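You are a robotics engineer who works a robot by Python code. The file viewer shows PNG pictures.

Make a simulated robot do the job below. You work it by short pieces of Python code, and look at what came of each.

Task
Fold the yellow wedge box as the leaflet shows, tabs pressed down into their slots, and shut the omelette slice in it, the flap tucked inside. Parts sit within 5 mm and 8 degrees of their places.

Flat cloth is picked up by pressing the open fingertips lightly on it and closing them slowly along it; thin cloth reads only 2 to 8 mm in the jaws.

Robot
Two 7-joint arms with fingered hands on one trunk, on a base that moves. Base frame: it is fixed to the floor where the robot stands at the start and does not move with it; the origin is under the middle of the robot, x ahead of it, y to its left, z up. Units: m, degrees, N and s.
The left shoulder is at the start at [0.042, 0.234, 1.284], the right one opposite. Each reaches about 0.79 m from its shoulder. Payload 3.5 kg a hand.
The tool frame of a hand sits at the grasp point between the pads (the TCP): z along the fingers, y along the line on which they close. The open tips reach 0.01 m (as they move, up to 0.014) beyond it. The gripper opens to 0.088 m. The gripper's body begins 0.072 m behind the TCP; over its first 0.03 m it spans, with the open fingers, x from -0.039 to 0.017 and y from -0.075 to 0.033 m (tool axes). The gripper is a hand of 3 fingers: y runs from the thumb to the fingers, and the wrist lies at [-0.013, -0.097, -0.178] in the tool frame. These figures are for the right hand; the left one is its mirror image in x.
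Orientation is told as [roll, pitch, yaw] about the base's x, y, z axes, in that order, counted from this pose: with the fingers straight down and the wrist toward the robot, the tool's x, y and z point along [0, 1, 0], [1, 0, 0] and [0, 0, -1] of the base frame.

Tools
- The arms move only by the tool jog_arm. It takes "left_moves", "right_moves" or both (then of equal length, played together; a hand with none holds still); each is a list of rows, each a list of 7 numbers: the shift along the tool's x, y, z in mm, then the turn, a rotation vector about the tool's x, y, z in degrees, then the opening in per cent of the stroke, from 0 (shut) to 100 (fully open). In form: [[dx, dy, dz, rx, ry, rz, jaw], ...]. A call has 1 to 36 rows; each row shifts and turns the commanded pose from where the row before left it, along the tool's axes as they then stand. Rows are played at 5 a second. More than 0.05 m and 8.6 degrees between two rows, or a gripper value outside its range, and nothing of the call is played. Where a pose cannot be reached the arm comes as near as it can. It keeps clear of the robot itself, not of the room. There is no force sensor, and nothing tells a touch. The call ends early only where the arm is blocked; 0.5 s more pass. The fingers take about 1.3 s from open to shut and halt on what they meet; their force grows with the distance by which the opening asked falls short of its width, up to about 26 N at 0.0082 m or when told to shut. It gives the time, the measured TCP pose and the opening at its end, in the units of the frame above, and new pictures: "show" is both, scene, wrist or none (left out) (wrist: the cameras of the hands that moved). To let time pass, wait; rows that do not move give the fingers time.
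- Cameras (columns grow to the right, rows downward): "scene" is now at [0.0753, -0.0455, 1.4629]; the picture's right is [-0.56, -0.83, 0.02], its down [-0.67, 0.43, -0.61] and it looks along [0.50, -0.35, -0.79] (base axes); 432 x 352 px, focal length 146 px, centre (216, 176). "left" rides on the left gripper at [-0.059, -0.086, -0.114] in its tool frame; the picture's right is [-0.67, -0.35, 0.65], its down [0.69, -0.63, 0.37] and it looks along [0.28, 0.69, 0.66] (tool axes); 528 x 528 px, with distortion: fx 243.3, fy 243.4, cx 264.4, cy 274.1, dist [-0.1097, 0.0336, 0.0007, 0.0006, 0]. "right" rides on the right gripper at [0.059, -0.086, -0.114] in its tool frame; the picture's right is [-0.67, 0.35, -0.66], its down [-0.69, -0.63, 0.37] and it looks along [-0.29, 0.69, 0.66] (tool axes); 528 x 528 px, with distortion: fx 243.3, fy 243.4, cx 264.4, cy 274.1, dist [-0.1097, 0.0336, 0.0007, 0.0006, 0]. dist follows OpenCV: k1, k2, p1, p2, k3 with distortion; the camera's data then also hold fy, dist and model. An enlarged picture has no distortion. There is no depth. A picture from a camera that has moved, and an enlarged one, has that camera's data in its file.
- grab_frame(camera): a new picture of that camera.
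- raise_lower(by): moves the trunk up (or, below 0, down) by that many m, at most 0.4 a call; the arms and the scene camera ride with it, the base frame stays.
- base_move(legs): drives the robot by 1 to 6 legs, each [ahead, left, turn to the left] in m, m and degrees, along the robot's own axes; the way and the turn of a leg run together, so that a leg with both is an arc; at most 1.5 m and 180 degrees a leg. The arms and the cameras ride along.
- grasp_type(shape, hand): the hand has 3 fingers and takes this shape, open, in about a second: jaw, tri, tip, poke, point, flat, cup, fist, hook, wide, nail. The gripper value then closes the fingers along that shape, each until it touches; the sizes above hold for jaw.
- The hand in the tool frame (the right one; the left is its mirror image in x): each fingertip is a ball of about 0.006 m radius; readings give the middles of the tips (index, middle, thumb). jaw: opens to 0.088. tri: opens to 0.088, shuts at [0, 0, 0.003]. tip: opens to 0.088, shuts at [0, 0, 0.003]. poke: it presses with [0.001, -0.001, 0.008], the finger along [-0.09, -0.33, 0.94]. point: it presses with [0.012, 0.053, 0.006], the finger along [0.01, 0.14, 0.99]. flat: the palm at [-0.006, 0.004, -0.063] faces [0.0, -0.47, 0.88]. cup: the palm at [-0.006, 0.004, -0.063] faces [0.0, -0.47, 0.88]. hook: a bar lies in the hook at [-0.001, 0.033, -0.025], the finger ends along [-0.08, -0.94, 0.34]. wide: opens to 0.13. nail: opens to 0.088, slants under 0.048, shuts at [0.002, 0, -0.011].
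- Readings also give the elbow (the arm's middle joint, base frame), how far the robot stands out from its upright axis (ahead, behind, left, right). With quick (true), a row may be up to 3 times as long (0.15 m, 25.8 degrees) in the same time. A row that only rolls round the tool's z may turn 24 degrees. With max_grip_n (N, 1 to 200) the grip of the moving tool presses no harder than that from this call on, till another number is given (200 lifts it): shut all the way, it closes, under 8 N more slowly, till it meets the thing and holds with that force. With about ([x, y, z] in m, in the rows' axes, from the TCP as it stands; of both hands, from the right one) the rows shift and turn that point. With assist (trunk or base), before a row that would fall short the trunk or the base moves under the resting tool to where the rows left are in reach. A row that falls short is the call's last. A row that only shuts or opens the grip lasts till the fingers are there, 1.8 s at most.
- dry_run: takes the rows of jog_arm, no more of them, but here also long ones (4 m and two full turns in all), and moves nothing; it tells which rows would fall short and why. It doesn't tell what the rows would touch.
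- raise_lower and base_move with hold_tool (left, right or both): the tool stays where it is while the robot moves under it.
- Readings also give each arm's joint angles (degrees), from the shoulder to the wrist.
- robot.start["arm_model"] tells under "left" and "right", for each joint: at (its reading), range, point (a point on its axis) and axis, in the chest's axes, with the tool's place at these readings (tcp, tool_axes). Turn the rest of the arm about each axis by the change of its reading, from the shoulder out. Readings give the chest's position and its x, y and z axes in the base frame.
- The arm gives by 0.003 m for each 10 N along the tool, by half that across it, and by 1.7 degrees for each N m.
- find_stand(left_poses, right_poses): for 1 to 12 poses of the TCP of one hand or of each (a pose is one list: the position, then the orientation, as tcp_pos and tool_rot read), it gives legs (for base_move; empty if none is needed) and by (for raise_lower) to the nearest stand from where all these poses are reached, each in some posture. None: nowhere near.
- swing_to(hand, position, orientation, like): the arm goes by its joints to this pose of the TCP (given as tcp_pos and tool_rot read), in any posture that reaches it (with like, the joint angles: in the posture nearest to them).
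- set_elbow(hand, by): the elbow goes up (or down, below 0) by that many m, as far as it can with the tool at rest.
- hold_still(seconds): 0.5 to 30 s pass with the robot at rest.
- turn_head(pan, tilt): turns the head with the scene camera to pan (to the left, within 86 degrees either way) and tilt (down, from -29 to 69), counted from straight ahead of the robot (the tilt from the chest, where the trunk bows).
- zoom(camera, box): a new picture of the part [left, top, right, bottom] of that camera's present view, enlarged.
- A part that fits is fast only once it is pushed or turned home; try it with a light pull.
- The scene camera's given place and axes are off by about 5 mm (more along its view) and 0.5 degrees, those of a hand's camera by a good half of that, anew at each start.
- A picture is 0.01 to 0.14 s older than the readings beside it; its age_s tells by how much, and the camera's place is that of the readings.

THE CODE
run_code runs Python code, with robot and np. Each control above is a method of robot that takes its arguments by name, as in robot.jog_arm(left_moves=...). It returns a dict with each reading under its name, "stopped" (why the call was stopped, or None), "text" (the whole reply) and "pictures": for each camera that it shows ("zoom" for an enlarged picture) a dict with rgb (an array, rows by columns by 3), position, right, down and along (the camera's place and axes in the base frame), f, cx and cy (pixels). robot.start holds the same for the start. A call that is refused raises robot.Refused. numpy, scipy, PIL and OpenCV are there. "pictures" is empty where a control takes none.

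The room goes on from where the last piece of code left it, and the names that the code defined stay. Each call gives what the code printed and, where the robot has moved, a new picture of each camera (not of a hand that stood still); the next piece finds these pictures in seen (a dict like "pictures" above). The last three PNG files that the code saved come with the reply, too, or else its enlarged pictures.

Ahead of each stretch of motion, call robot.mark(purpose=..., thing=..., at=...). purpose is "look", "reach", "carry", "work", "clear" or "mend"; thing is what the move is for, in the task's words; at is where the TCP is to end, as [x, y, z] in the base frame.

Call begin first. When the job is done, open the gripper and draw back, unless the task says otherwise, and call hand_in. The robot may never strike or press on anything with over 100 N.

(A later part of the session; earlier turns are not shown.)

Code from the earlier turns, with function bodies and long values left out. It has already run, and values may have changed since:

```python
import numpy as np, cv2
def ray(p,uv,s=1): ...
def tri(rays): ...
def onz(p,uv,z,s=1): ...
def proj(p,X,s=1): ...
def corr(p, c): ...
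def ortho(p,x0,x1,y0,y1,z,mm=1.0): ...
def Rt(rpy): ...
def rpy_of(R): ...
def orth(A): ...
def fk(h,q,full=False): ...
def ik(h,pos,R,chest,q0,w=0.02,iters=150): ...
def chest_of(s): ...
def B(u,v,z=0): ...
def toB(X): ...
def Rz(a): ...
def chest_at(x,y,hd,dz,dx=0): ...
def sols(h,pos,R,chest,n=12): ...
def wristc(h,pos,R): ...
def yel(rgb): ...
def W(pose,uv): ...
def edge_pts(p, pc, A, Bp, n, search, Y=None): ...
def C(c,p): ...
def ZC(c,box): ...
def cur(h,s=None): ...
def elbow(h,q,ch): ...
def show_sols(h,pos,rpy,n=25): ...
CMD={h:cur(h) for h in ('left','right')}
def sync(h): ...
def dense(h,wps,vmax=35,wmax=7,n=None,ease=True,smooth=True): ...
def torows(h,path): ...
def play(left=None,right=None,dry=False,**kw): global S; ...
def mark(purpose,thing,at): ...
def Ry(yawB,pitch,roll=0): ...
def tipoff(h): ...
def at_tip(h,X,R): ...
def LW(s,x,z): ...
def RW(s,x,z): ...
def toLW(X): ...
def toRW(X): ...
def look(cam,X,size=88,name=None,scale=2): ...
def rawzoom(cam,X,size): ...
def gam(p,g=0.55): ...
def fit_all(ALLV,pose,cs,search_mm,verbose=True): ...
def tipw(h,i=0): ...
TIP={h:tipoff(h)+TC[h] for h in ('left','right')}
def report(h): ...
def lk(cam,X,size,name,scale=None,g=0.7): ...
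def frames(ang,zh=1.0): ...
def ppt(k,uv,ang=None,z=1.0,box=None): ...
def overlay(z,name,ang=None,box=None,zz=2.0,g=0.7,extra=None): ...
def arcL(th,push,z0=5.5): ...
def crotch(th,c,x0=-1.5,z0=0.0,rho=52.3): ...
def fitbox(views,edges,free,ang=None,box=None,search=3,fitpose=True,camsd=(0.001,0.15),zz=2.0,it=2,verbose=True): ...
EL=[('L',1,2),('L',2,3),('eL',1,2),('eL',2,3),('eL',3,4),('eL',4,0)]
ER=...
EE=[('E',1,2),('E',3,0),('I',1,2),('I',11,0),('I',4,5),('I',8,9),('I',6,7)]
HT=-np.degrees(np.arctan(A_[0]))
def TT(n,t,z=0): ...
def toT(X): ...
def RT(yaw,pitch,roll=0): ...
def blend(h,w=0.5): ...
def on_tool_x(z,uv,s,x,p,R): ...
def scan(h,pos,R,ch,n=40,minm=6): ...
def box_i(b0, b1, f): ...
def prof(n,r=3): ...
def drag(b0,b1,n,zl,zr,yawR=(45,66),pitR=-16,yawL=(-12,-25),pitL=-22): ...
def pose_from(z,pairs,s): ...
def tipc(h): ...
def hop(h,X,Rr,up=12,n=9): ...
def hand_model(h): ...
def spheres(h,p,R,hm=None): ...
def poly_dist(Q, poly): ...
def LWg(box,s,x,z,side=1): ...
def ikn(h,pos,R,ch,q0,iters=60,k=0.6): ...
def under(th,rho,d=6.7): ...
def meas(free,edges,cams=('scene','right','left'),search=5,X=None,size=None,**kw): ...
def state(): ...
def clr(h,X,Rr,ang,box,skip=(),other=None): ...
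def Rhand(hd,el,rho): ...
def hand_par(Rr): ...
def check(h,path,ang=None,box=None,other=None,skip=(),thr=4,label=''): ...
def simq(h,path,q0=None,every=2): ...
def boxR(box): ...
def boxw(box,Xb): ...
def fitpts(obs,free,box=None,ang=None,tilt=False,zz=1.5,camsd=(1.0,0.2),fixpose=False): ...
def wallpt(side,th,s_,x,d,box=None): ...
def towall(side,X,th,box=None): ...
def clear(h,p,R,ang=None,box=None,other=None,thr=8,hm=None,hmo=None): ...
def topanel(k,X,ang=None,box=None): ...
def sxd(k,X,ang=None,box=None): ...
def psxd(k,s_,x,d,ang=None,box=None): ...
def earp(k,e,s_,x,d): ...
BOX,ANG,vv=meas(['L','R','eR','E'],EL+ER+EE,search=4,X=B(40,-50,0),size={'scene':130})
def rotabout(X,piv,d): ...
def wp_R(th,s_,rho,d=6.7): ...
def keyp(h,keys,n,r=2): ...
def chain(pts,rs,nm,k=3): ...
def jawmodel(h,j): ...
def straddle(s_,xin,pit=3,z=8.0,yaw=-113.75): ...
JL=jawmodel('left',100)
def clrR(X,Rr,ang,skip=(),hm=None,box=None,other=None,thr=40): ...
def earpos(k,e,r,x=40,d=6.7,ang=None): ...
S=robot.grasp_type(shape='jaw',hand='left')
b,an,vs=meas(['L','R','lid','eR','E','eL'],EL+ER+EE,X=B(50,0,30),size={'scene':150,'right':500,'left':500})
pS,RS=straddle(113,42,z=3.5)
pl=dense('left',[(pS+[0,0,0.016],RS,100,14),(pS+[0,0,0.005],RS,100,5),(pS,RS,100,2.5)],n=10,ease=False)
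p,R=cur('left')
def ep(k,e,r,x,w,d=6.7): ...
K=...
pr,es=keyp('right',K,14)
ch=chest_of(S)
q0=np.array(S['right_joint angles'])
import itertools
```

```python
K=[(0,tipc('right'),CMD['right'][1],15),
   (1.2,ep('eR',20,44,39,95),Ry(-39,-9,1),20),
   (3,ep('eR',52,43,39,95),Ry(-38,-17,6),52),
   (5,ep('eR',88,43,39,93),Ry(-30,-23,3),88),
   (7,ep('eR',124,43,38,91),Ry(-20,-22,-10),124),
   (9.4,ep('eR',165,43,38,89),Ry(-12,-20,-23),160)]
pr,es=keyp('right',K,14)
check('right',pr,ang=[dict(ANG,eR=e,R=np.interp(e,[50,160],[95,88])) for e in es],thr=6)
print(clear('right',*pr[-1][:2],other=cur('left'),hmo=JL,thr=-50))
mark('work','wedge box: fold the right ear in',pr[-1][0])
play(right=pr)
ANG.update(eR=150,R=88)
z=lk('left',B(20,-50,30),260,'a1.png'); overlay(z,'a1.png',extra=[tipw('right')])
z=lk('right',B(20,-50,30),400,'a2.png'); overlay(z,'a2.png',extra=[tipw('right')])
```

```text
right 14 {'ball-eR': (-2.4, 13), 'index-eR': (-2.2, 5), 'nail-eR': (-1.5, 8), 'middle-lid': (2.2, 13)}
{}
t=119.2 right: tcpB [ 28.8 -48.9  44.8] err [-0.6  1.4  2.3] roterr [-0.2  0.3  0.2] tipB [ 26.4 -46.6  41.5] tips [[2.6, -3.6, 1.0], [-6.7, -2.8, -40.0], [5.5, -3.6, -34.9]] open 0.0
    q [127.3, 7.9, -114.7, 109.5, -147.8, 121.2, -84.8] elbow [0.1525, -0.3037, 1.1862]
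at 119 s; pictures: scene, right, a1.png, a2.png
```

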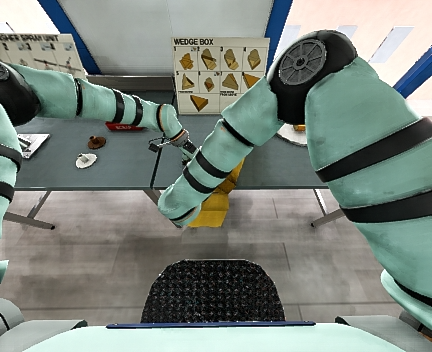

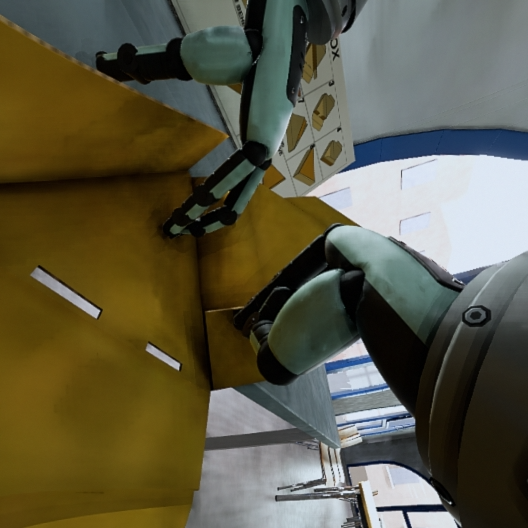

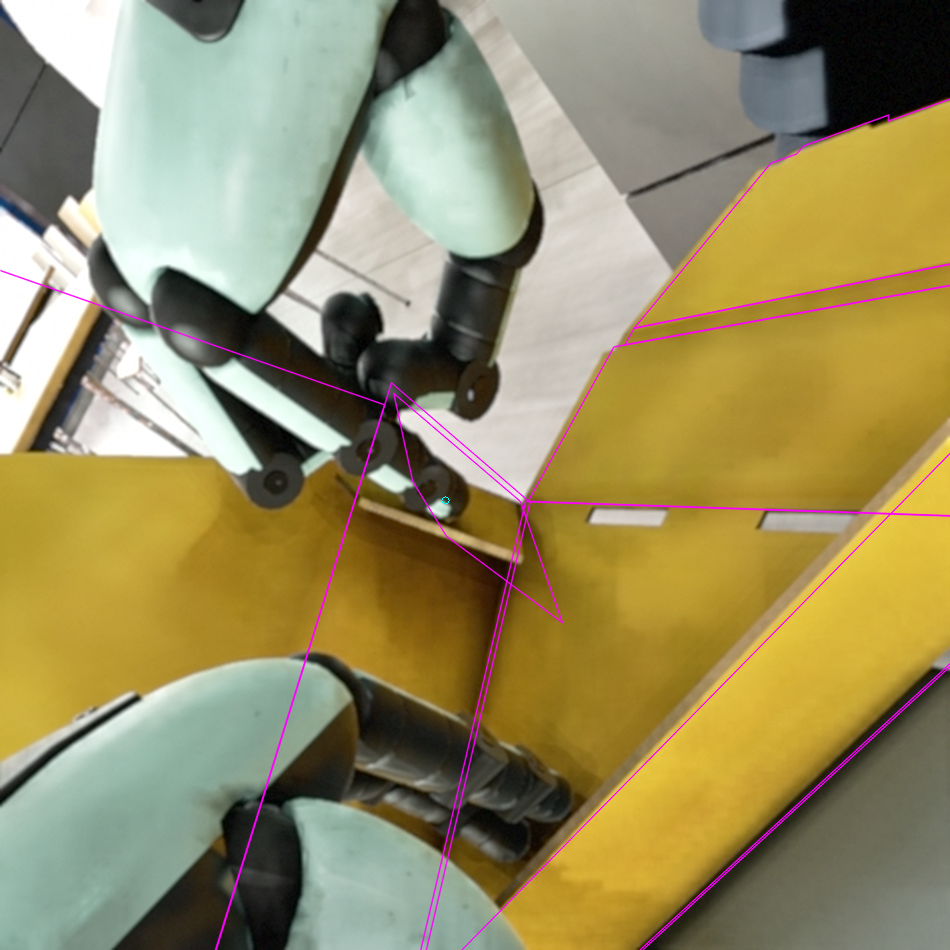

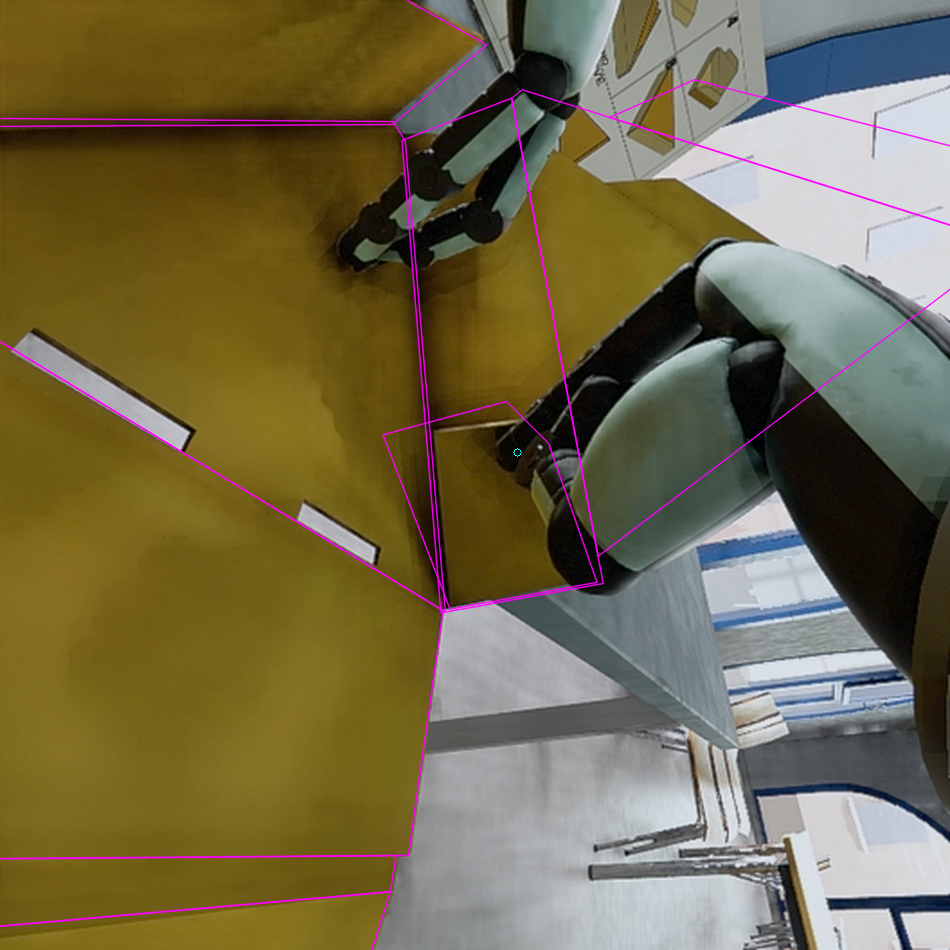

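```python
zl=lk('left',B(20,-50,30),260,'a1.png'); zr=lk('right',B(20,-50,30),400,'a2.png')
obs=[(zl,(520,560),'eR',(-53.5,-105.9)),(zl,(362,502),'eR',(-37.8,-142.4)),(zl,(525,502),'floor',(0,-81.2)),(zl,(335,477),'eR',(-21,-143.8)),
     (zr,(434,431),'eR',(-53.5,-105.9)),(zr,(445,611),'floor',(0,-81.2)),(zr,(600,182),'flap',(184.6,-97.4)),(zr,(675,180),'flap',(201.5,-127.2)),(zr,(487,42),'L',(195,52.4))]
b,an,vs=fitpts(obs,['R','eR','L'],ang=dict(ANG,R=65,eR=145),fixpose=True)
overlay(vs[0],'a1.png',an,b,extra=[tipw('right')]); overlay(vs[1],'a2.png',an,b)
print(sxd('eR',tipw('right'),an,b))
```

```text
T [ -28.5 -124.5    0. ] hd -1.7 tilt [0 0] {'R': (np.float64(59.9), np.float64(0.9)), 'eR': (np.float64(140.5), np.float64(1.1)), 'L': (np.float64(77.2), np.float64(1.6))} res [0.9 0.4 1.3 0.9 1.  1.  3.6 1.8 0.4]
[-53.9084  24.4637  -5.4025]
at 119 s; pictures: a1.png, a2.png
```

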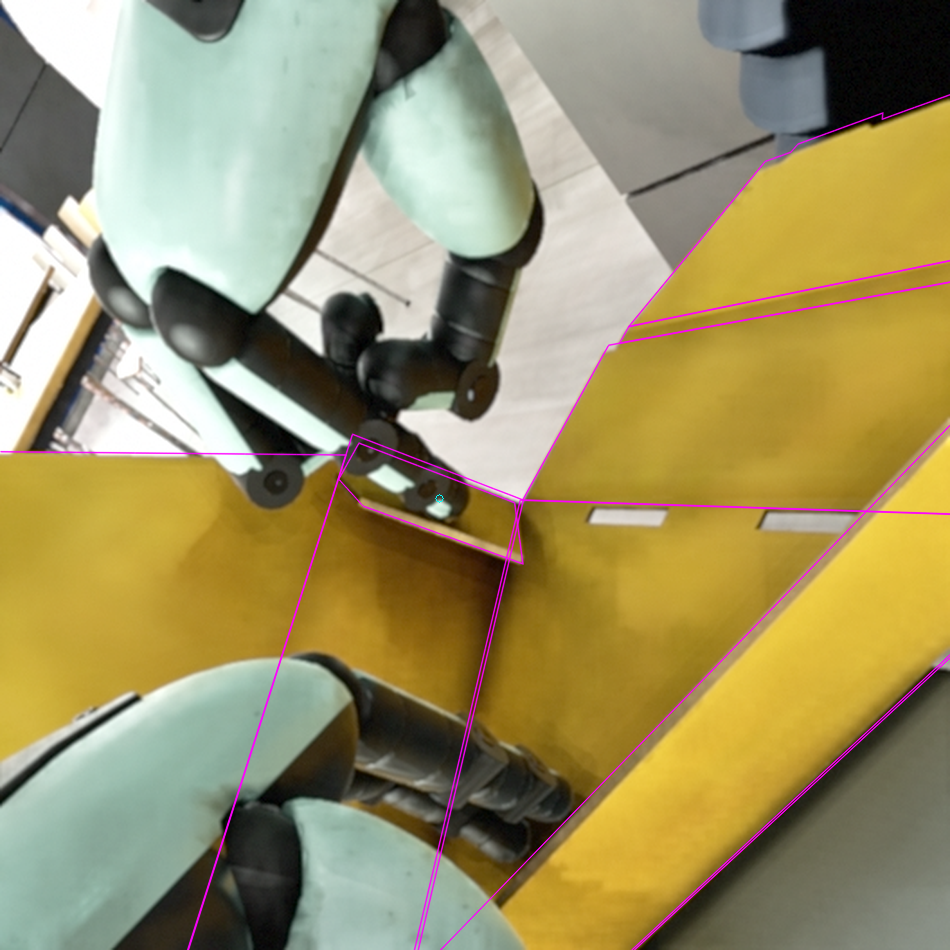

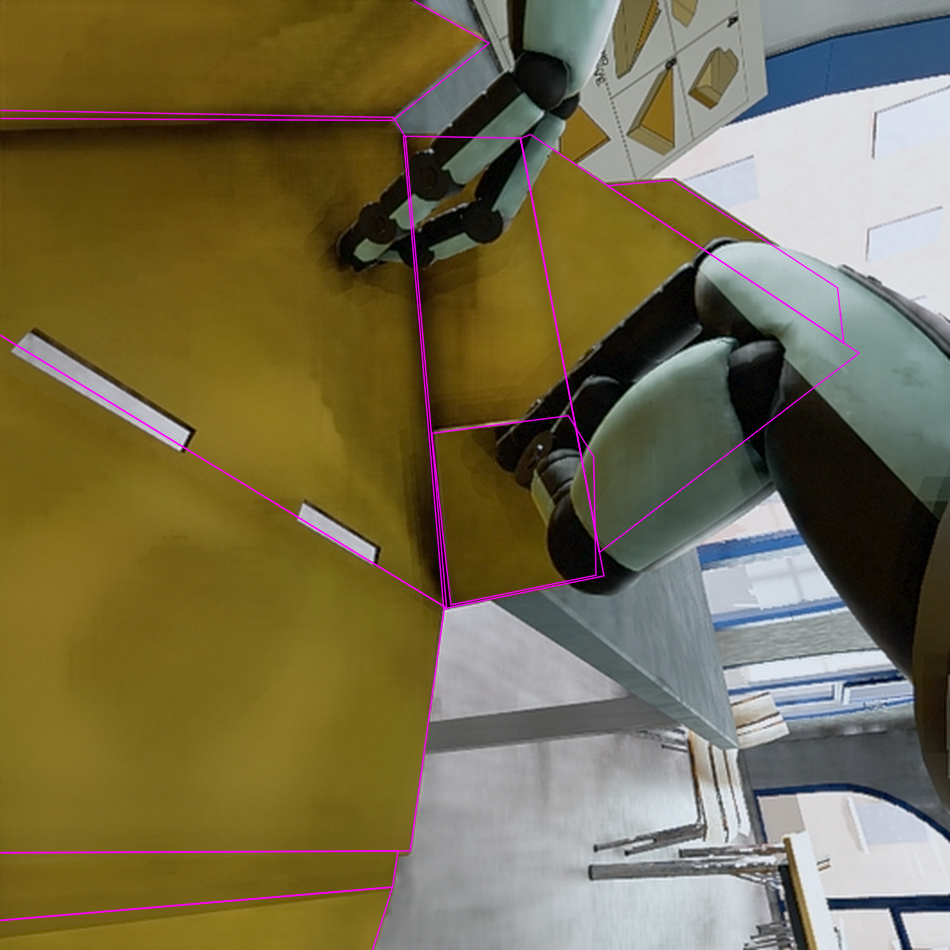

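```python
ANG.update(R=75,eR=92,L=76,eL=-2)
ch=chest_of(S); q0=np.array(S['right_joint angles']); oth=cur('left')
def best(X,ang,keys,yaws,pits,rls,n=3,w={}):
    res=[]
    for yaw,pit,rl in itertools.product(yaws,pits,rls):
        Rr=Ry(yaw,pit,rl); c=clear('right',*at_tip('right',X,Rr),ang=ang,thr=12,other=oth,hmo=JL)
        sc=min([12]+[(v+3 if k.split('-')[0] in('index','nail') else (v-10 if 'other' in k else v-2)) for k,v in c.items() if not k.startswith('ball')])
        res.append((sc,yaw,pit,rl,Rr,c))
    res.sort(key=lambda r:-r[0]); m_=0
    for r in res:
        q,er,m=ikn('right',*at_tip('right',X,r[4]),ch,q0)
        if m>=12 and er<1e-3:
            print('  ',round(r[0],1),r[1:4],round(m),q.round(0),{k:v for k,v in r[5].items() if v<6 or 'other' in k}); m_+=1
            if m_>=n: break
for th in (76,106):
    print('wall',th); best(wallpt(1,th,10,42,-6.7),dict(ANG,L=th),None,(10,-5,-20,-40),(-5,-15,-25),(12,0,-12,-24))
for e in (20,60,95,125):
    print('ear',e); best(ep('eL',e,43,30,88),dict(ANG,L=88,eL=e),None,(10,-5,-20,-40),(-5,-15,-25,-35),(12,0,-12,-24))
```

```text
wall 76
   4.7 (-5, -5, -24) 17 [ 128.   -6. -106.   79. -131.  109. -105.] {'ball-L': 0.5, 'nail-L': 5.3, 'index-L': 1.7, 'ball-eL': 5.2, 'palm-other camera': 29.1}
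   4.7 (-20, -5, -24) 13 [ 126.  -10. -106.   68. -129.  119. -107.] {'ball-L': 0.7, 'nail-L': 3.9, 'index-L': 1.7, 'ball-eL': 5.4, 'palm-other camera': 25.2}
   3.9 (-5, -5, -12) 24 [ 128.    1. -106.   91. -133.   99.  -88.] {'ball-L': 0.6, 'index-L': 0.9, 'ball-eL': 5.2, 'index-eL': 5.8}
wall 106
   6.0 (-5, -5, -24) 20 [ 129.   -3. -107.   87. -131.  109. -101.] {'ball-L': -0.2, 'nail-L': 3.0, 'index-L': 3.1, 'ball-eL': 4.9}
   5.9 (10, -5, -24) 24 [ 132.    1. -108.   96. -134.   98. -100.] {'ball-L': -0.4, 'nail-L': 4.4, 'index-L': 2.9, 'ball-eL': 4.7}
   5.7 (-5, -5, -12) 27 [ 129.    4. -106.   97. -133.   99.  -85.] {'ball-L': 0.1, 'nail-L': 3.9, 'index-L': 2.7, 'ball-eL': 4.9}
ear 20
   2.9 (10, -5, -24) 17 [ 132.   -6. -105.   96. -135.  103.  -97.] {'ball-eL': 0.3, 'nail-eL': 3.9, 'index-eL': 2.4, 'middle-eL': 4.9}
   2.3 (-5, -5, -24) 14 [ 130.   -9. -104.   86. -131.  113.  -98.] {'ball-eL': 0.6, 'nail-eL': 2.4, 'index-eL': 2.4, 'middle-eL': 4.3}
   0.9 (-5, -15, -12) 14 [ 134.   -9. -107.   97. -137.  108.  -76.] {'ball-eL': 0.8, 'nail-eL': 3.5, 'index-eL': 1.7, 'middle-eL': 2.9}
ear 60
   2.9 (10, -15, -24) 15 [ 137.   -8. -110.  104. -139.  106.  -84.] {'ball-eL': 0.8, 'nail-eL': -0.1, 'index-eL': 2.2, 'middle-eL': 5.2}
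   2.3 (10, -25, -12) 12 [ 144.  -11. -115.  113. -147.  101.  -60.] {'ball-eL': 0.9, 'nail-eL': 0.6, 'index-eL': 1.9, 'middle-eL': 4.3}
   2.2 (-5, -25, 0) 13 [ 142.  -10. -114.  112. -145.  104.  -49.] {'ball-eL': 1.1, 'nail-eL': 0.1, 'index-eL': 1.3, 'middle-eL': 4.2}
ear 95
   1.8 (10, -15, 0) 12 [ 143.    2. -121.  122. -152.   80.  -44.] {'ball-eL': 1.1, 'nail-eL': -1.1, 'index-eL': -0.8, 'middle-eL': 3.8}
   1.5 (10, -15, -12) 20 [ 140.    0. -115.  116. -144.   91.  -65.] {'ball-eL': 1.0, 'nail-eL': -1.5, 'index-eL': 0.6, 'middle-eL': 3.7}
   1.5 (10, -15, -24) 19 [ 137.   -4. -113.  107. -140.  102.  -82.] {'ball-eL': 0.8, 'nail-eL': -1.5, 'index-eL': 1.0, 'middle-eL': 4.6}
ear 125
   1.8 (-40, -25, 12) 14 [ 133.   -9. -114.   99. -138.  117.  -44.] {'ball-eL': -0.4, 'nail-eL': -1.2, 'index-eL': -0.2}
   1.7 (-40, -15, 12) 22 [ 131.   -1. -111.  103. -136.  109.  -41.] {'ball-eL': -0.3, 'nail-eL': -0.9, 'index-eL': -1.3}
   1.5 (10, -25, -12) 15 [ 143.   -6. -121.  115. -149.   94.  -56.] {'ball-eL': 0.5, 'nail-eL': -1.5, 'index-eL': 0.3}
at 119 s; pictures: none, as the robot has not moved
```

```python
Rw=Ry(0,-8,-17)
K=[(0,tipc('right'),CMD['right'][1]),
   (1.6,ep('eR',118,52,29,68),Ry(-10,-18,-20)),
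   (3.2,ep('eR',90,52,34,75),Ry(-8,-16,-18)),
   (4.6,B(-32,-5,62),Ry(-5,-13,-17)),
   (7.2,B(-8,78,70),Rw),
   (8.4,wallpt(1,76,6,58,-16),Rw),
   (9.6,wallpt(1,76,6,43,-12),Rw),
   (10.6,wallpt(1,80,6,42,-6.7),Rw),
   (12,wallpt(1,94,6,42,-6.7),Rw),
   (13.5,wallpt(1,109,6,42,-6.7),Rw)]
pr,_=keyp('right',K,19)
for i,w in enumerate(pr):
    c=clear('right',w[0],w[1],other=oth,hmo=JL,thr=6); print(i,toB(w[0]+w[1]@TIP['right']).round(0),c)
print(clear('left',*oth,ang=dict(ANG,L=108),hm=JL,thr=10))
simq('right',pr,every=4)
play(right=pr,dry=True)
```

```text
0 [ 25. -48.  41.] {'thumb-eR': 5.8}
1 [ 16. -44.  44.] {'thumb-eR': 5.0}
2 [  3. -42.  46.] {'thumb-eR': 5.7}
3 [-13. -45.  47.] {'ball-eR': -5.5, 'nail-eR': 3.7, 'index-eR': -4.6}
4 [-23. -46.  47.] {'ball-eR': 2.1, 'nail-eR': 1.2, 'index-eR': -1.9}
5 [-27. -28.  55.] {}
6 [-33.  -0.  63.] {}
7 [-30.  26.  66.] {}
8 [-21.  53.  69.] {}
9 [-9. 77. 70.] {}
10 [ 11. 100.  61.] {'ball-L': 5.7}
11 [ 17. 105.  49.] {'palm-other camera': 28.2}
12 [15. 99. 40.] {}
13 [12. 94. 41.] {'ball-L': -0.1, 'nail-L': 5.8, 'index-L': 0.5, 'ball-eL': 1.8, 'index-eL': 2.3, 'thumb-eL': 5.6}
14 [10. 88. 42.] {'ball-L': -5.7, 'nail-L': -0.4, 'index-L': -5.8, 'ball-eL': -0.7, 'index-eL': -0.9}
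15 [ 7. 83. 43.] {'ball-L': -1.2, 'nail-L': 1.2, 'index-L': -4.2, 'ball-eL': 1.0, 'index-eL': -0.6}
16 [ 5. 77. 43.] {'ball-L': 4.4, 'index-L': 0.2, 'ball-eL': 5.6, 'index-eL': 2.8}
17 [ 3. 74. 43.] {'index-L': 3.7, 'index-eL': 5.5}
18 [ 3. 72. 43.] {'index-L': 5.6}
{'itip-floor': 0.4, 'index-floor': 5.1, 'mtip-floor': -0.6, 'middle-floor': 4.2, 'index-L': 4.2, 'middle-L': 6.7, 'itip-table': 2.4, 'index-table': 7.1, 'mtip-table': 1.4, 'middle-table': 6.2, 'ttip-table': 6.9}
   0 [ 128.    8. -115.  110. -147.  120.  -82.] 0.0 17
   4 [ 131.    9. -112.  122. -145.  116.  -73.] 0.0 19
   8 [ 134.    4. -104.  105. -136.  108.  -87.] 0.0 27
   12 [ 129.   -3. -107.   88. -135.  101.  -94.] 0.0 20
   16 [ 131.    0. -107.   96. -135.  101.  -90.] 0.0 23
   18 [ 131.    1. -107.   97. -135.  101.  -89.] 0.0 24
every row is in reach
right fingertips at the last pose, as now bent (base frame): [[0.244, -0.103, 0.845], [0.24, -0.099, 0.887], [0.243, -0.09, 0.878]]
at 119 s; pictures: scene
```

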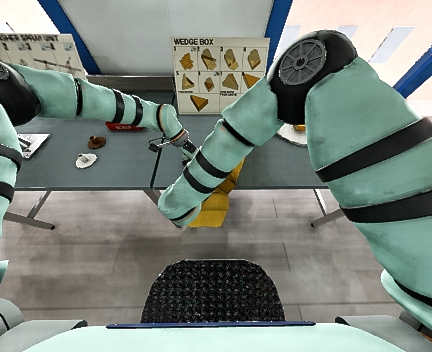

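```python
mark('mend','wedge box: re-crease the left side wall, which the right wall had pushed back',pr[-1][0])
play(right=pr)
ANG.update(L=104)
b,an,vs=meas(['L','R','eR','E','eL'],EL+ER+EE,X=B(30,0,30),size={'scene':150,'right':520,'left':520},cams=('right','left'),search=8)
print(toT(b['O']),b['h']-HT, towall(1,tipw('right'),an['L'],b))
overlay(vs[0],'a1.png',an,b); overlay(vs[1],'a2.png',an,b)
```

```text
t=123.5 right: tcpB [ 2.9 70.9 45. ] err [-0.2 -0.2 -0.9] roterr [-0.2 -0.1 -0.1] tipB [ 2.5 72.2 41.8] tips [[2.2, -0.7, 2.3], [-6.7, -2.8, -40.0], [4.3, -1.8, -35.2]] open 0.0
    q [121.6, 2.6, -100.2, 96.7, -150.3, 115.7, -99.5] elbow [0.1591, -0.2839, 1.1532]
box shift [-0.6 -0.6  0. ] turn 0.86 {'L': (np.float64(100.9), np.float64(0.5)), 'R': (np.float64(75.7), np.float64(0.4)), 'eR': (np.float64(96.8), np.float64(0.3)), 'E': (np.float64(-2.1), np.float64(0.4)), 'eL': (np.float64(0.3), np.float64(0.5))} rms mm 0.39 edges [(0, 'E3'), (0, 'I1'), (0, 'I11'), (0, 'eL3'), (0, 'eL4'), (0, 'eR3'), (0, 'lid1'), (1, 'L1'), (1, 'L2'), (1, 'R3'), (1, 'eL1'), (1, 'eL2'), (1, 'eL3'), (1, 'eL4'), (1, 'eR1'), (1, 'eR2'), (1, 'eR3'), (1, 'lid1')]
[ -29.1802 -125.0745   -0.0001] -0.8766786150101069 [ 7.3162 41.234  -1.7741]
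at 123 s; pictures: scene, right, a1.png, a2.png
```

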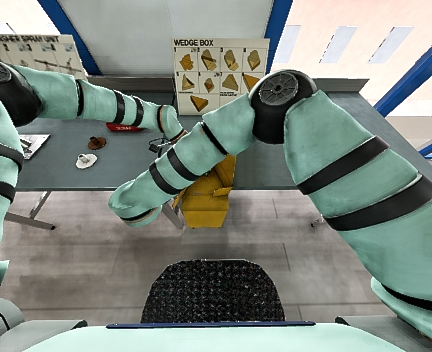

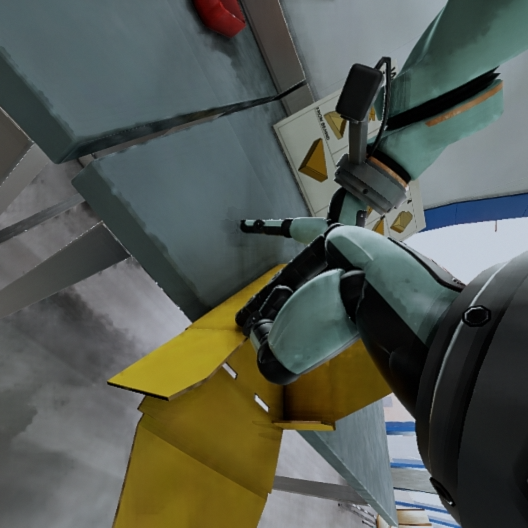

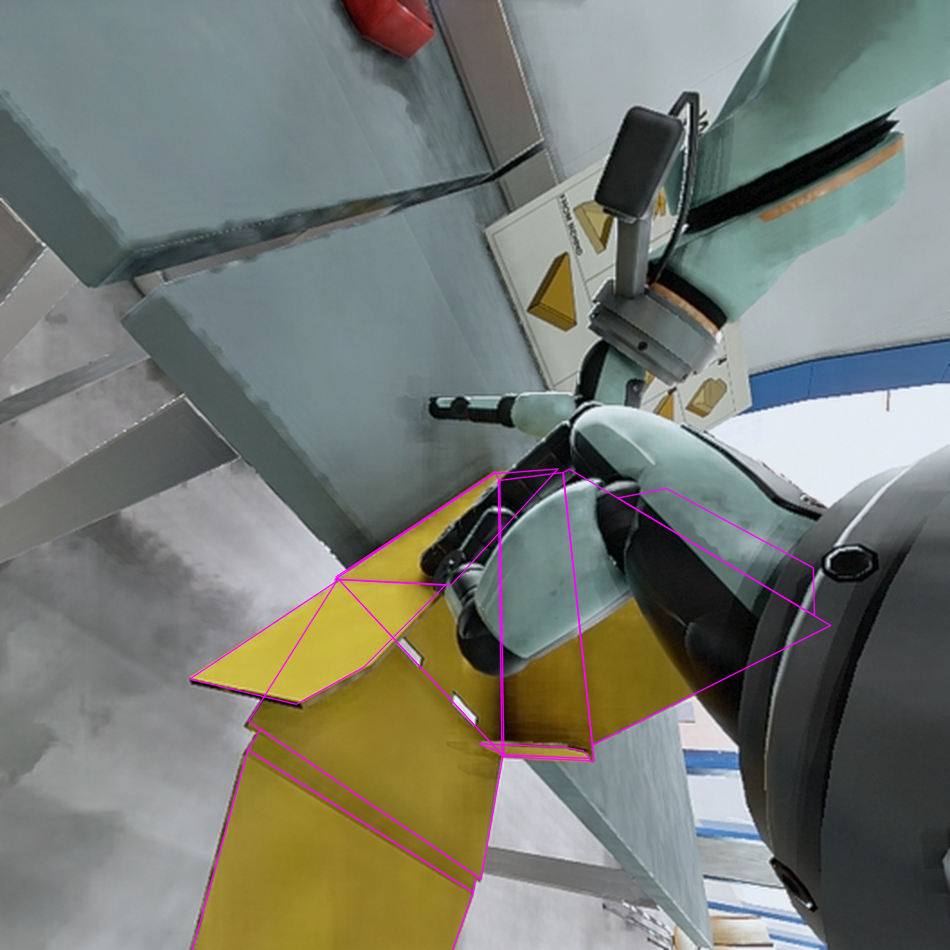

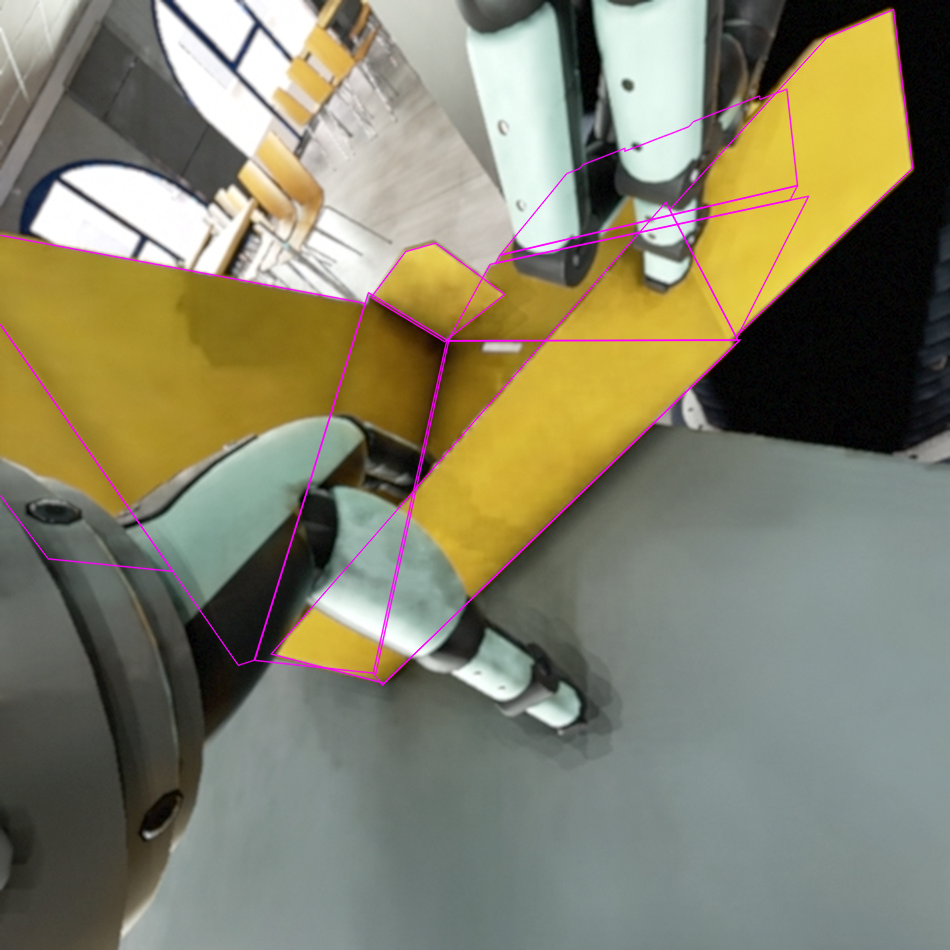

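```python
BOX.update(O=(BOX['O']+b['O'])/2,h=(BOX['h']+b['h'])/2); ANG.update(an)
X0=tipc('right'); dn=wallpt(1,115,6,42,-6.7)-wallpt(1,109,6,42,-6.7)
K=[(0,X0,Rw),(1.0,X0+dn,Rw),(1.5,X0+dn,Rw),(3.2,wallpt(1,95,4,42,-6.7),Rw),(4.6,wallpt(1,82,-10,41,-9),Ry(2,-7,-19)),(6.4,wallpt(1,82,-40,37,-13),Ry(6,-7,-22))]
pr,_=keyp('right',K,9,r=1)
mark('mend','wedge box: finish re-creasing the left side wall, go on to the left ear',pr[-1][0])
play(right=pr)
ANG.update(L=85)
b,an,vs=meas(['L','R','eR','E','eL'],EL+ER+EE,X=B(30,0,30),size={'scene':150,'right':520,'left':520},cams=('right','left'),search=10)
print(toT(b['O']),b['h']-HT, towall(1,tipw('right'),an['L'],b))
overlay(vs[0],'a1.png',an,b,extra=[tipw('right')]); overlay(vs[1],'a2.png',an,b,extra=[tipw('right')])
```

```text
t=125.6 right: tcpB [-1.7 97.3 43.7] err [ 27.  -15.8   4.8] roterr [ 2.7 -0.4 -3.6] tipB [-1.  98.2 40.5] tips [[1.9, 0.4, 2.5], [-6.7, -2.8, -40.0], [4.3, -1.8, -35.2]] open 0.0
    q [117.3, -1.4, -95.9, 90.5, -157.5, 122.1, -110.1] elbow [0.1568, -0.271, 1.1282]
box shift [-2.2  5.7  0. ] turn 2.81 {'L': (np.float64(94.4), np.float64(0.8)), 'R': (np.float64(74.8), np.float64(0.6)), 'eR': (np.float64(100.2), np.float64(0.6)), 'E': (np.float64(-3.0), np.float64(0.4)), 'eL': (np.float64(-2.6), np.float64(0.8))} rms mm 0.84 edges [(0, 'E1'), (0, 'E3'), (0, 'I1'), (0, 'I11'), (0, 'eL3'), (0, 'eL4'), (0, 'eR1'), (0, 'eR4'), (0, 'lid1'), (1, 'E1'), (1, 'I11'), (1, 'I6'), (1, 'I8'), (1, 'L1'), (1, 'L2'), (1, 'R3'), (1, 'eL4'), (1, 'eR1'), (1, 'eR2'), (1, 'eR3'), (1, 'lid1')]
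[ -30.9379 -118.9917   -0.0001] 1.5028467096824585 [  0.7805  38.4569 -15.4197]
at 126 s; pictures: scene, right, a1.png, a2.png
```

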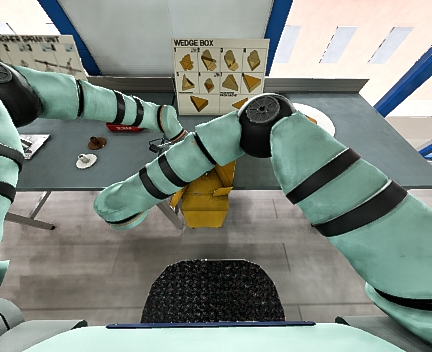

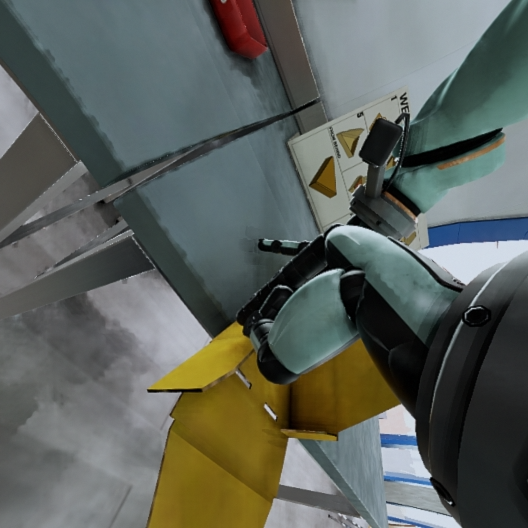

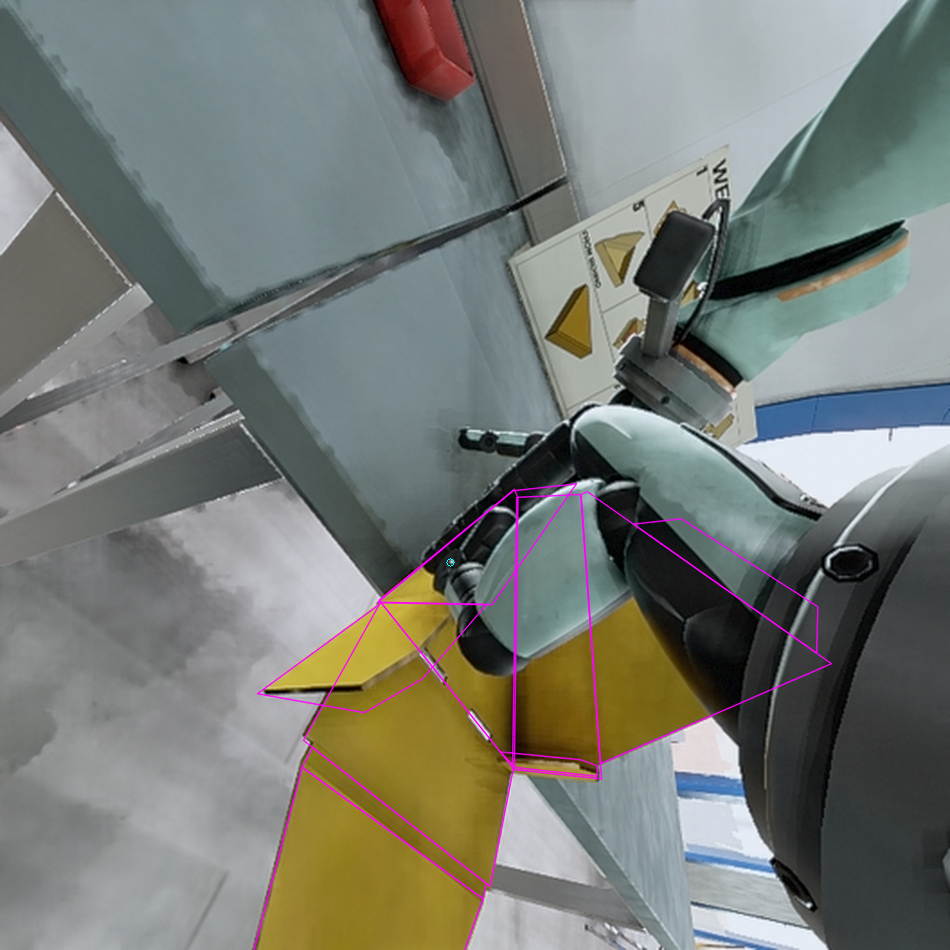

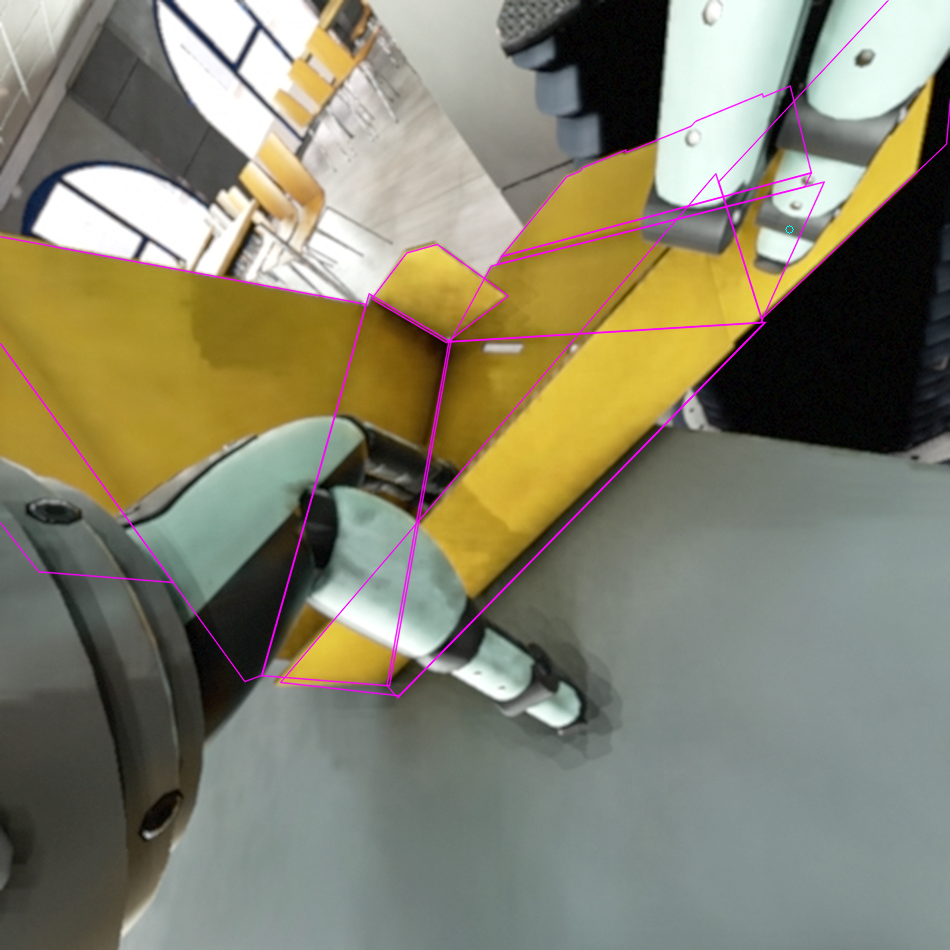

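```python
print(S['text'])
ANG.update(L=87)
b,an,vs=meas(['L','R','eR','E','eL'],EL+ER+EE,X=B(30,0,30),size={'scene':150,'right':520,'left':520},cams=('right','left'),search=3)
print(toT(b['O']),b['h']-HT, towall(1,tipw('right'),an['L'],b))
overlay(vs[0],'a1.png',an,b,extra=[tipw('right')]); overlay(vs[1],'a2.png',an,b,extra=[tipw('right')])
```

```text
time: 125.6
left_tcp_pos: [0.3356, -0.1558, 0.8129]
left_tool_rot: [0.1, 1.9, -127.2]
left_opening: 0.0875
left_shape: jaw
left_fingertips: [[-0.005, 0.0484, 0.0019], [0.0087, 0.05, 0.0026], [0.0004, -0.0489, 0.0011]]
left_joint angles: [112.8, 42.7, -121.4, 83.3, -31.7, 53.9, 68.0]
left_elbow: [0.2641, 0.0988, 1.1655]
right_tcp_pos: [0.2465, -0.0791, 0.8443]
right_tool_rot: [-19.2, -7.0, -11.0]
right_opening: 0.0
right_shape: poke
right_fingertips: [[0.0019, 0.0004, 0.0025], [-0.0067, -0.0028, -0.04], [0.0043, -0.0018, -0.0352]]
right_joint angles: [117.3, -1.4, -95.9, 90.5, -157.5, 122.1, -110.1]
right_elbow: [0.1568, -0.271, 1.1282]
right hand out of reach, approached as far as the arm can: row 7 (row 7: the arm would meet the robot's body; short by 0.01 m and 2.0 degrees)
right joints allow a turn about the tool's z of: [0.0, -80.0]
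trunk travel left (down, up): [-0.166, 0.288]
robot x, y, heading: [-0.1741, -0.1204, -11.7]
stands out: [0.612, 0.255, 0.384, 0.313]
chest position: [-0.1392, -0.1271, 1.0875]
chest axes: [[0.9547, -0.2016, -0.2189], [0.2064, 0.9785, -0.0011], [0.2144, -0.0442, 0.9757]]
head pan, tilt: [0.1, 45.0]
box shift [-0.3 -0.9  0. ] turn 0.3 {'L': (np.float64(85.7), np.float64(0.5)), 'R': (np.float64(75.4), np.float64(0.3)), 'eR': (np.float64(96.2), np.float64(0.5)), 'E': (np.float64(-1.9), np.float64(0.2)), 'eL': (np.float64(-0.4), np.float64(0.4))} rms mm 0.2 edges [(0, 'E1'), (0, 'E3'), (0, 'I1'), (0, 'I11'), (0, 'eL3'), (0, 'eL4'), (0, 'lid1'), (1, 'I11'), (1, 'I6'), (1, 'I8'), (1, 'L1'), (1, 'L2'), (1, 'eL3'), (1, 'eL4'), (1, 'eR1'), (1, 'eR2'), (1, 'eR3'), (1, 'lid1')]
[ -29.1872 -125.6917   -0.0001] -1.0033038289546692 [ -7.3764  40.6537 -13.2306]
at 126 s; pictures: a1.png, a2.png
```

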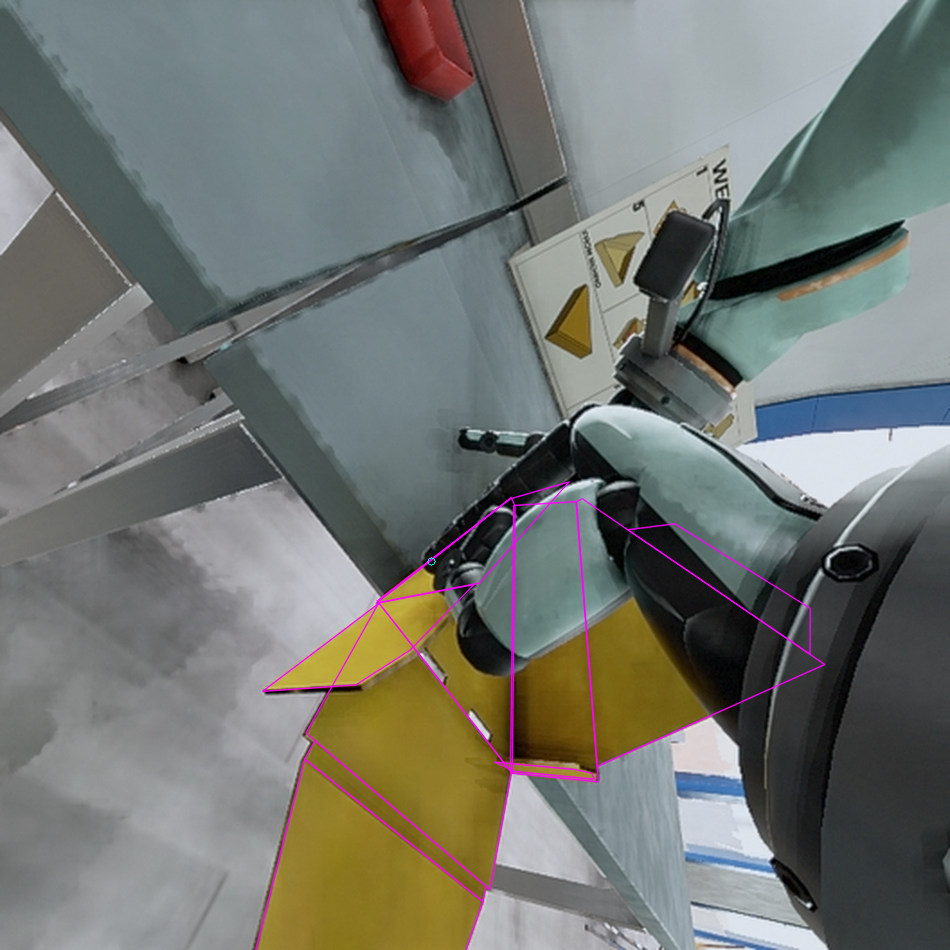

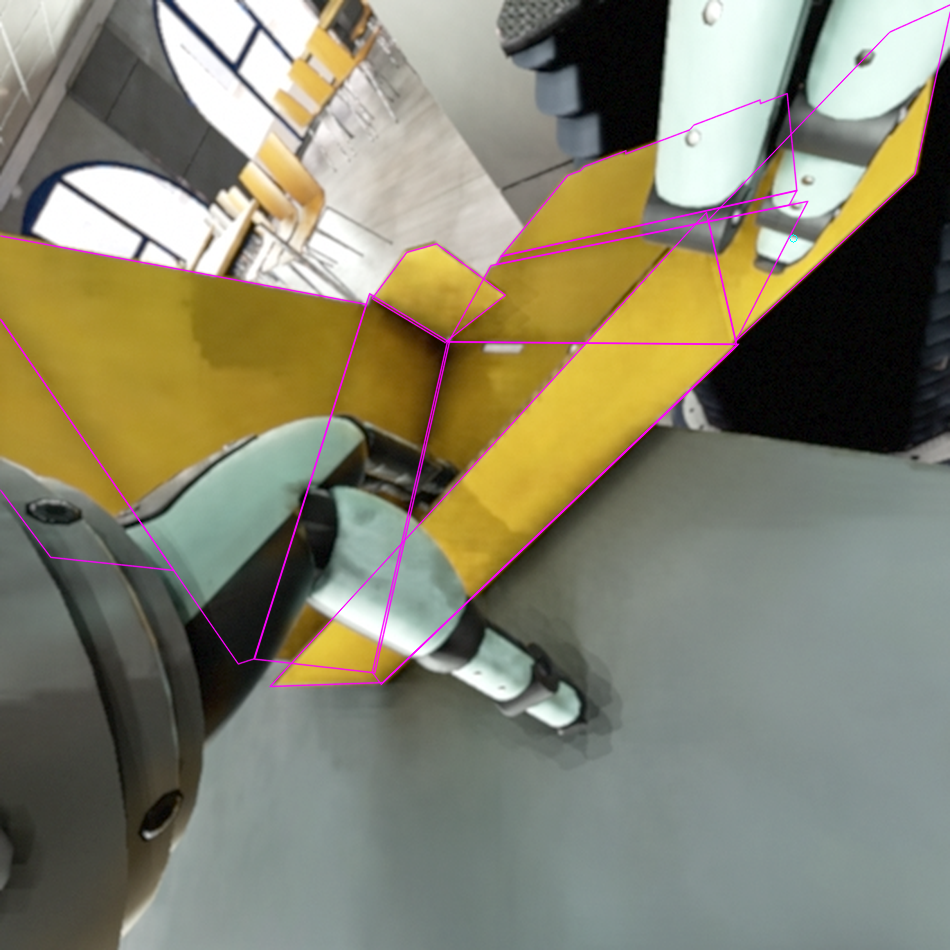

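```python
BOX.update(O=(BOX['O']+b['O'])/2,h=(BOX['h']+b['h'])/2); ANG.update(an)
sync('right')
def dry(h,path,**kw):
    t=robot.dry_run(**{h+'_moves':torows(h,path)[:36]},**kw)['text']; return t.split('\n')[0][:260]
for o0,o1 in [((-20,-5,-8),(-25,-15,0)),((-10,0,0),(-10,-10,0)),((-35,-10,0),(-35,-15,8)),((-25,5,0),(-25,-10,5)),((-45,-5,0),(-40,-15,10)),((10,0,0),(0,-10,0))]:
    K=[(0,tipc('right'),CMD['right'][1]),(4,ep('eL',0,47,34,86,13),Ry(*o0)),(6,ep('eL',25,47,32,88),Ry(*o0)),(9,ep('eL',75,47,30,88),Ry(*o1)),(12,ep('eL',125,47,28,86),Ry(*o1))]
    pr,_=keyp('right',K,14)
    print(o0,o1,dry('right',pr))
    print('   ',clear('right',*at_tip('right',K[1][1],K[1][2]),thr=5),clear('right',*at_tip('right',K[2][1],K[2][2]),ang=dict(ANG,eL=25,L=88),thr=3))
```

```text
(-20, -5, -8) (-25, -15, 0) right hand would fall short: row 2 (row 2: the arm would meet the robot's body; short by 0.01 m and 4.0 degrees; another posture of the arm reaches the last pose; with assist the robot looks for a place from which the rows are in reach)
    {} {'ball-eL': 1.1, 'nail-eL': 2.1, 'index-eL': 1.2}
(-10, 0, 0) (-10, -10, 0) every row is in reach
    {'middle-eL': 3.8} {'ball-eL': 1.1, 'index-eL': 0.2, 'middle-eL': 3.0}
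(-35, -10, 0) (-35, -15, 8) right hand would fall short: row 2, 3, 4, 5, 6, 7, 8 (row 2: the arm would meet the robot's body; short by 0.005 m and 3.0 degrees; another posture of the arm reaches the last pose; with assist the robot looks for a place from which the rows are in reach)
    {'middle-eL': 5.0} {'ball-eL': 1.3, 'nail-eL': 1.2, 'index-eL': -0.6}
(-25, 5, 0) (-25, -10, 5) every row is in reach
    {'middle-eL': -0.7} {'ball-eL': 1.3, 'nail-eL': 2.7, 'index-eL': -2.5}
(-45, -5, 0) (-40, -15, 10) right hand would fall short: row 2, 3, 4, 5, 6, 7 (row 2: the arm would meet the robot's body; short by 0.005 m and 4.0 degrees; another posture of the arm reaches the last pose; with assist the robot looks for a place from which the rows are in reach)
    {'index-eL': 4.9, 'middle-eL': 4.3} {'ball-eL': 1.3, 'nail-eL': 0.7, 'index-eL': -2.4}
(10, 0, 0) (0, -10, 0) every row is in reach
    {'middle-eL': 4.8} {'ball-eL': 0.8, 'index-eL': 1.0, 'middle-eL': 0.8}
at 126 s; pictures: scene
```

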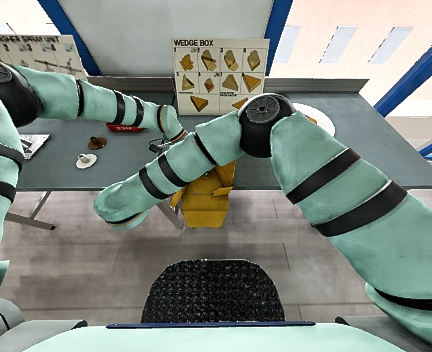

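```python
KE=[(0,tipc('right'),CMD['right'][1],0,86),
   (1.8,wallpt(1,86,-26,42,-15),Ry(-8,-2,-6),0,86),
   (3.4,ep('eL',0,47,38,86,12),Ry(-10,0,-2),0,86),
   (5.0,ep('eL',25,47,35,92),Ry(-8,-3,-3),25,92),
   (6.8,ep('eL',60,48,32,92),Ry(-6,-12,-4),60,92),
   (8.4,ep('eL',90,49,29,86),Ry(-6,-20,-2),90,86),
   (9.6,ep('eL',112,50,26,79),Ry(-8,-25,0),112,79),
   (10.8,ep('eL',134,50,23,73),Ry(-12,-27,2),134,73)]
pr,es=keyp('right',[k[:4] for k in KE],16); _,ws=keyp('right',[k[:3]+(k[4],) for k in KE],16)
for i,(w,e,ww) in enumerate(zip(pr,es,ws)):
    print(i,round(e),round(ww),toB(w[0]+w[1]@TIP['right']).round(0),clear('right',w[0],w[1],ang=dict(ANG,eL=e,L=ww),other=oth,hmo=JL,thr=5))
print(dry('right',pr)); simq('right',pr,every=3)
```

```text
0 0 86 [ -4. 100.  41.] {}
1 0 86 [ -7. 103.  42.] {}
2 0 86 [-14. 107.  42.] {}
3 0 86 [-23. 111.  41.] {}
4 0 86 [-33. 114.  39.] {}
5 7 88 [-42. 109.  37.] {}
6 19 91 [-47.  93.  36.] {'ball-eL': 2.4, 'index-eL': 2.8}
7 33 92 [-47.  79.  35.] {'ball-eL': 0.8, 'nail-eL': 2.4, 'index-eL': 1.0}
8 48 92 [-45.  67.  32.] {'ball-eL': 0.2, 'nail-eL': 0.2, 'index-eL': 0.0}
9 63 91 [-42.  55.  32.] {'ball-eL': 1.4, 'nail-eL': 0.1, 'index-eL': 0.8}
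10 77 89 [-34.  47.  32.] {'ball-eL': 1.2, 'nail-eL': -1.0, 'index-eL': 0.3}
11 92 86 [-24.  41.  34.] {'ball-eL': 1.0, 'nail-eL': -1.5, 'index-eL': 0.4}
12 106 81 [-12.  37.  35.] {'ball-eL': 0.4, 'nail-eL': -1.5, 'index-eL': 0.5}
13 120 77 [ 1. 38. 36.] {'ball-eL': 0.4, 'nail-eL': -1.5, 'index-eL': 0.9}
14 129 74 [10. 39. 35.] {'ball-eL': 0.1, 'nail-eL': -1.5, 'index-eL': 0.7}
15 134 73 [14. 40. 35.] {'ball-eL': -0.2, 'nail-eL': -1.5, 'index-eL': 0.6}
right hand would fall short: row 12, 13, 14, 15 (row 12: the arm would meet the robot's body; short by 0.009 m and 3.0 degrees; another posture of the arm reaches the last pose; with assist the robot looks for a place from which the rows are in reach)
   0 [ 118.   -1.  -97.   91. -154.  118. -106.] 0.0 10
   3 [ 117.    2.  -94.   96. -148.  112.  -88.] 0.0 16
   6 [ 120.    3.  -97.  104. -146.  110.  -78.] 0.0 18
   9 [ 128.    2. -106.  113. -149.  110.  -67.] 0.0 15
   12 [ 134.   -2. -115.  115. -152.  109.  -54.] 0.0 12
   15 [ 136.   -5. -119.  110. -150.  106.  -50.] 0.0 14
at 126 s; pictures: scene
```

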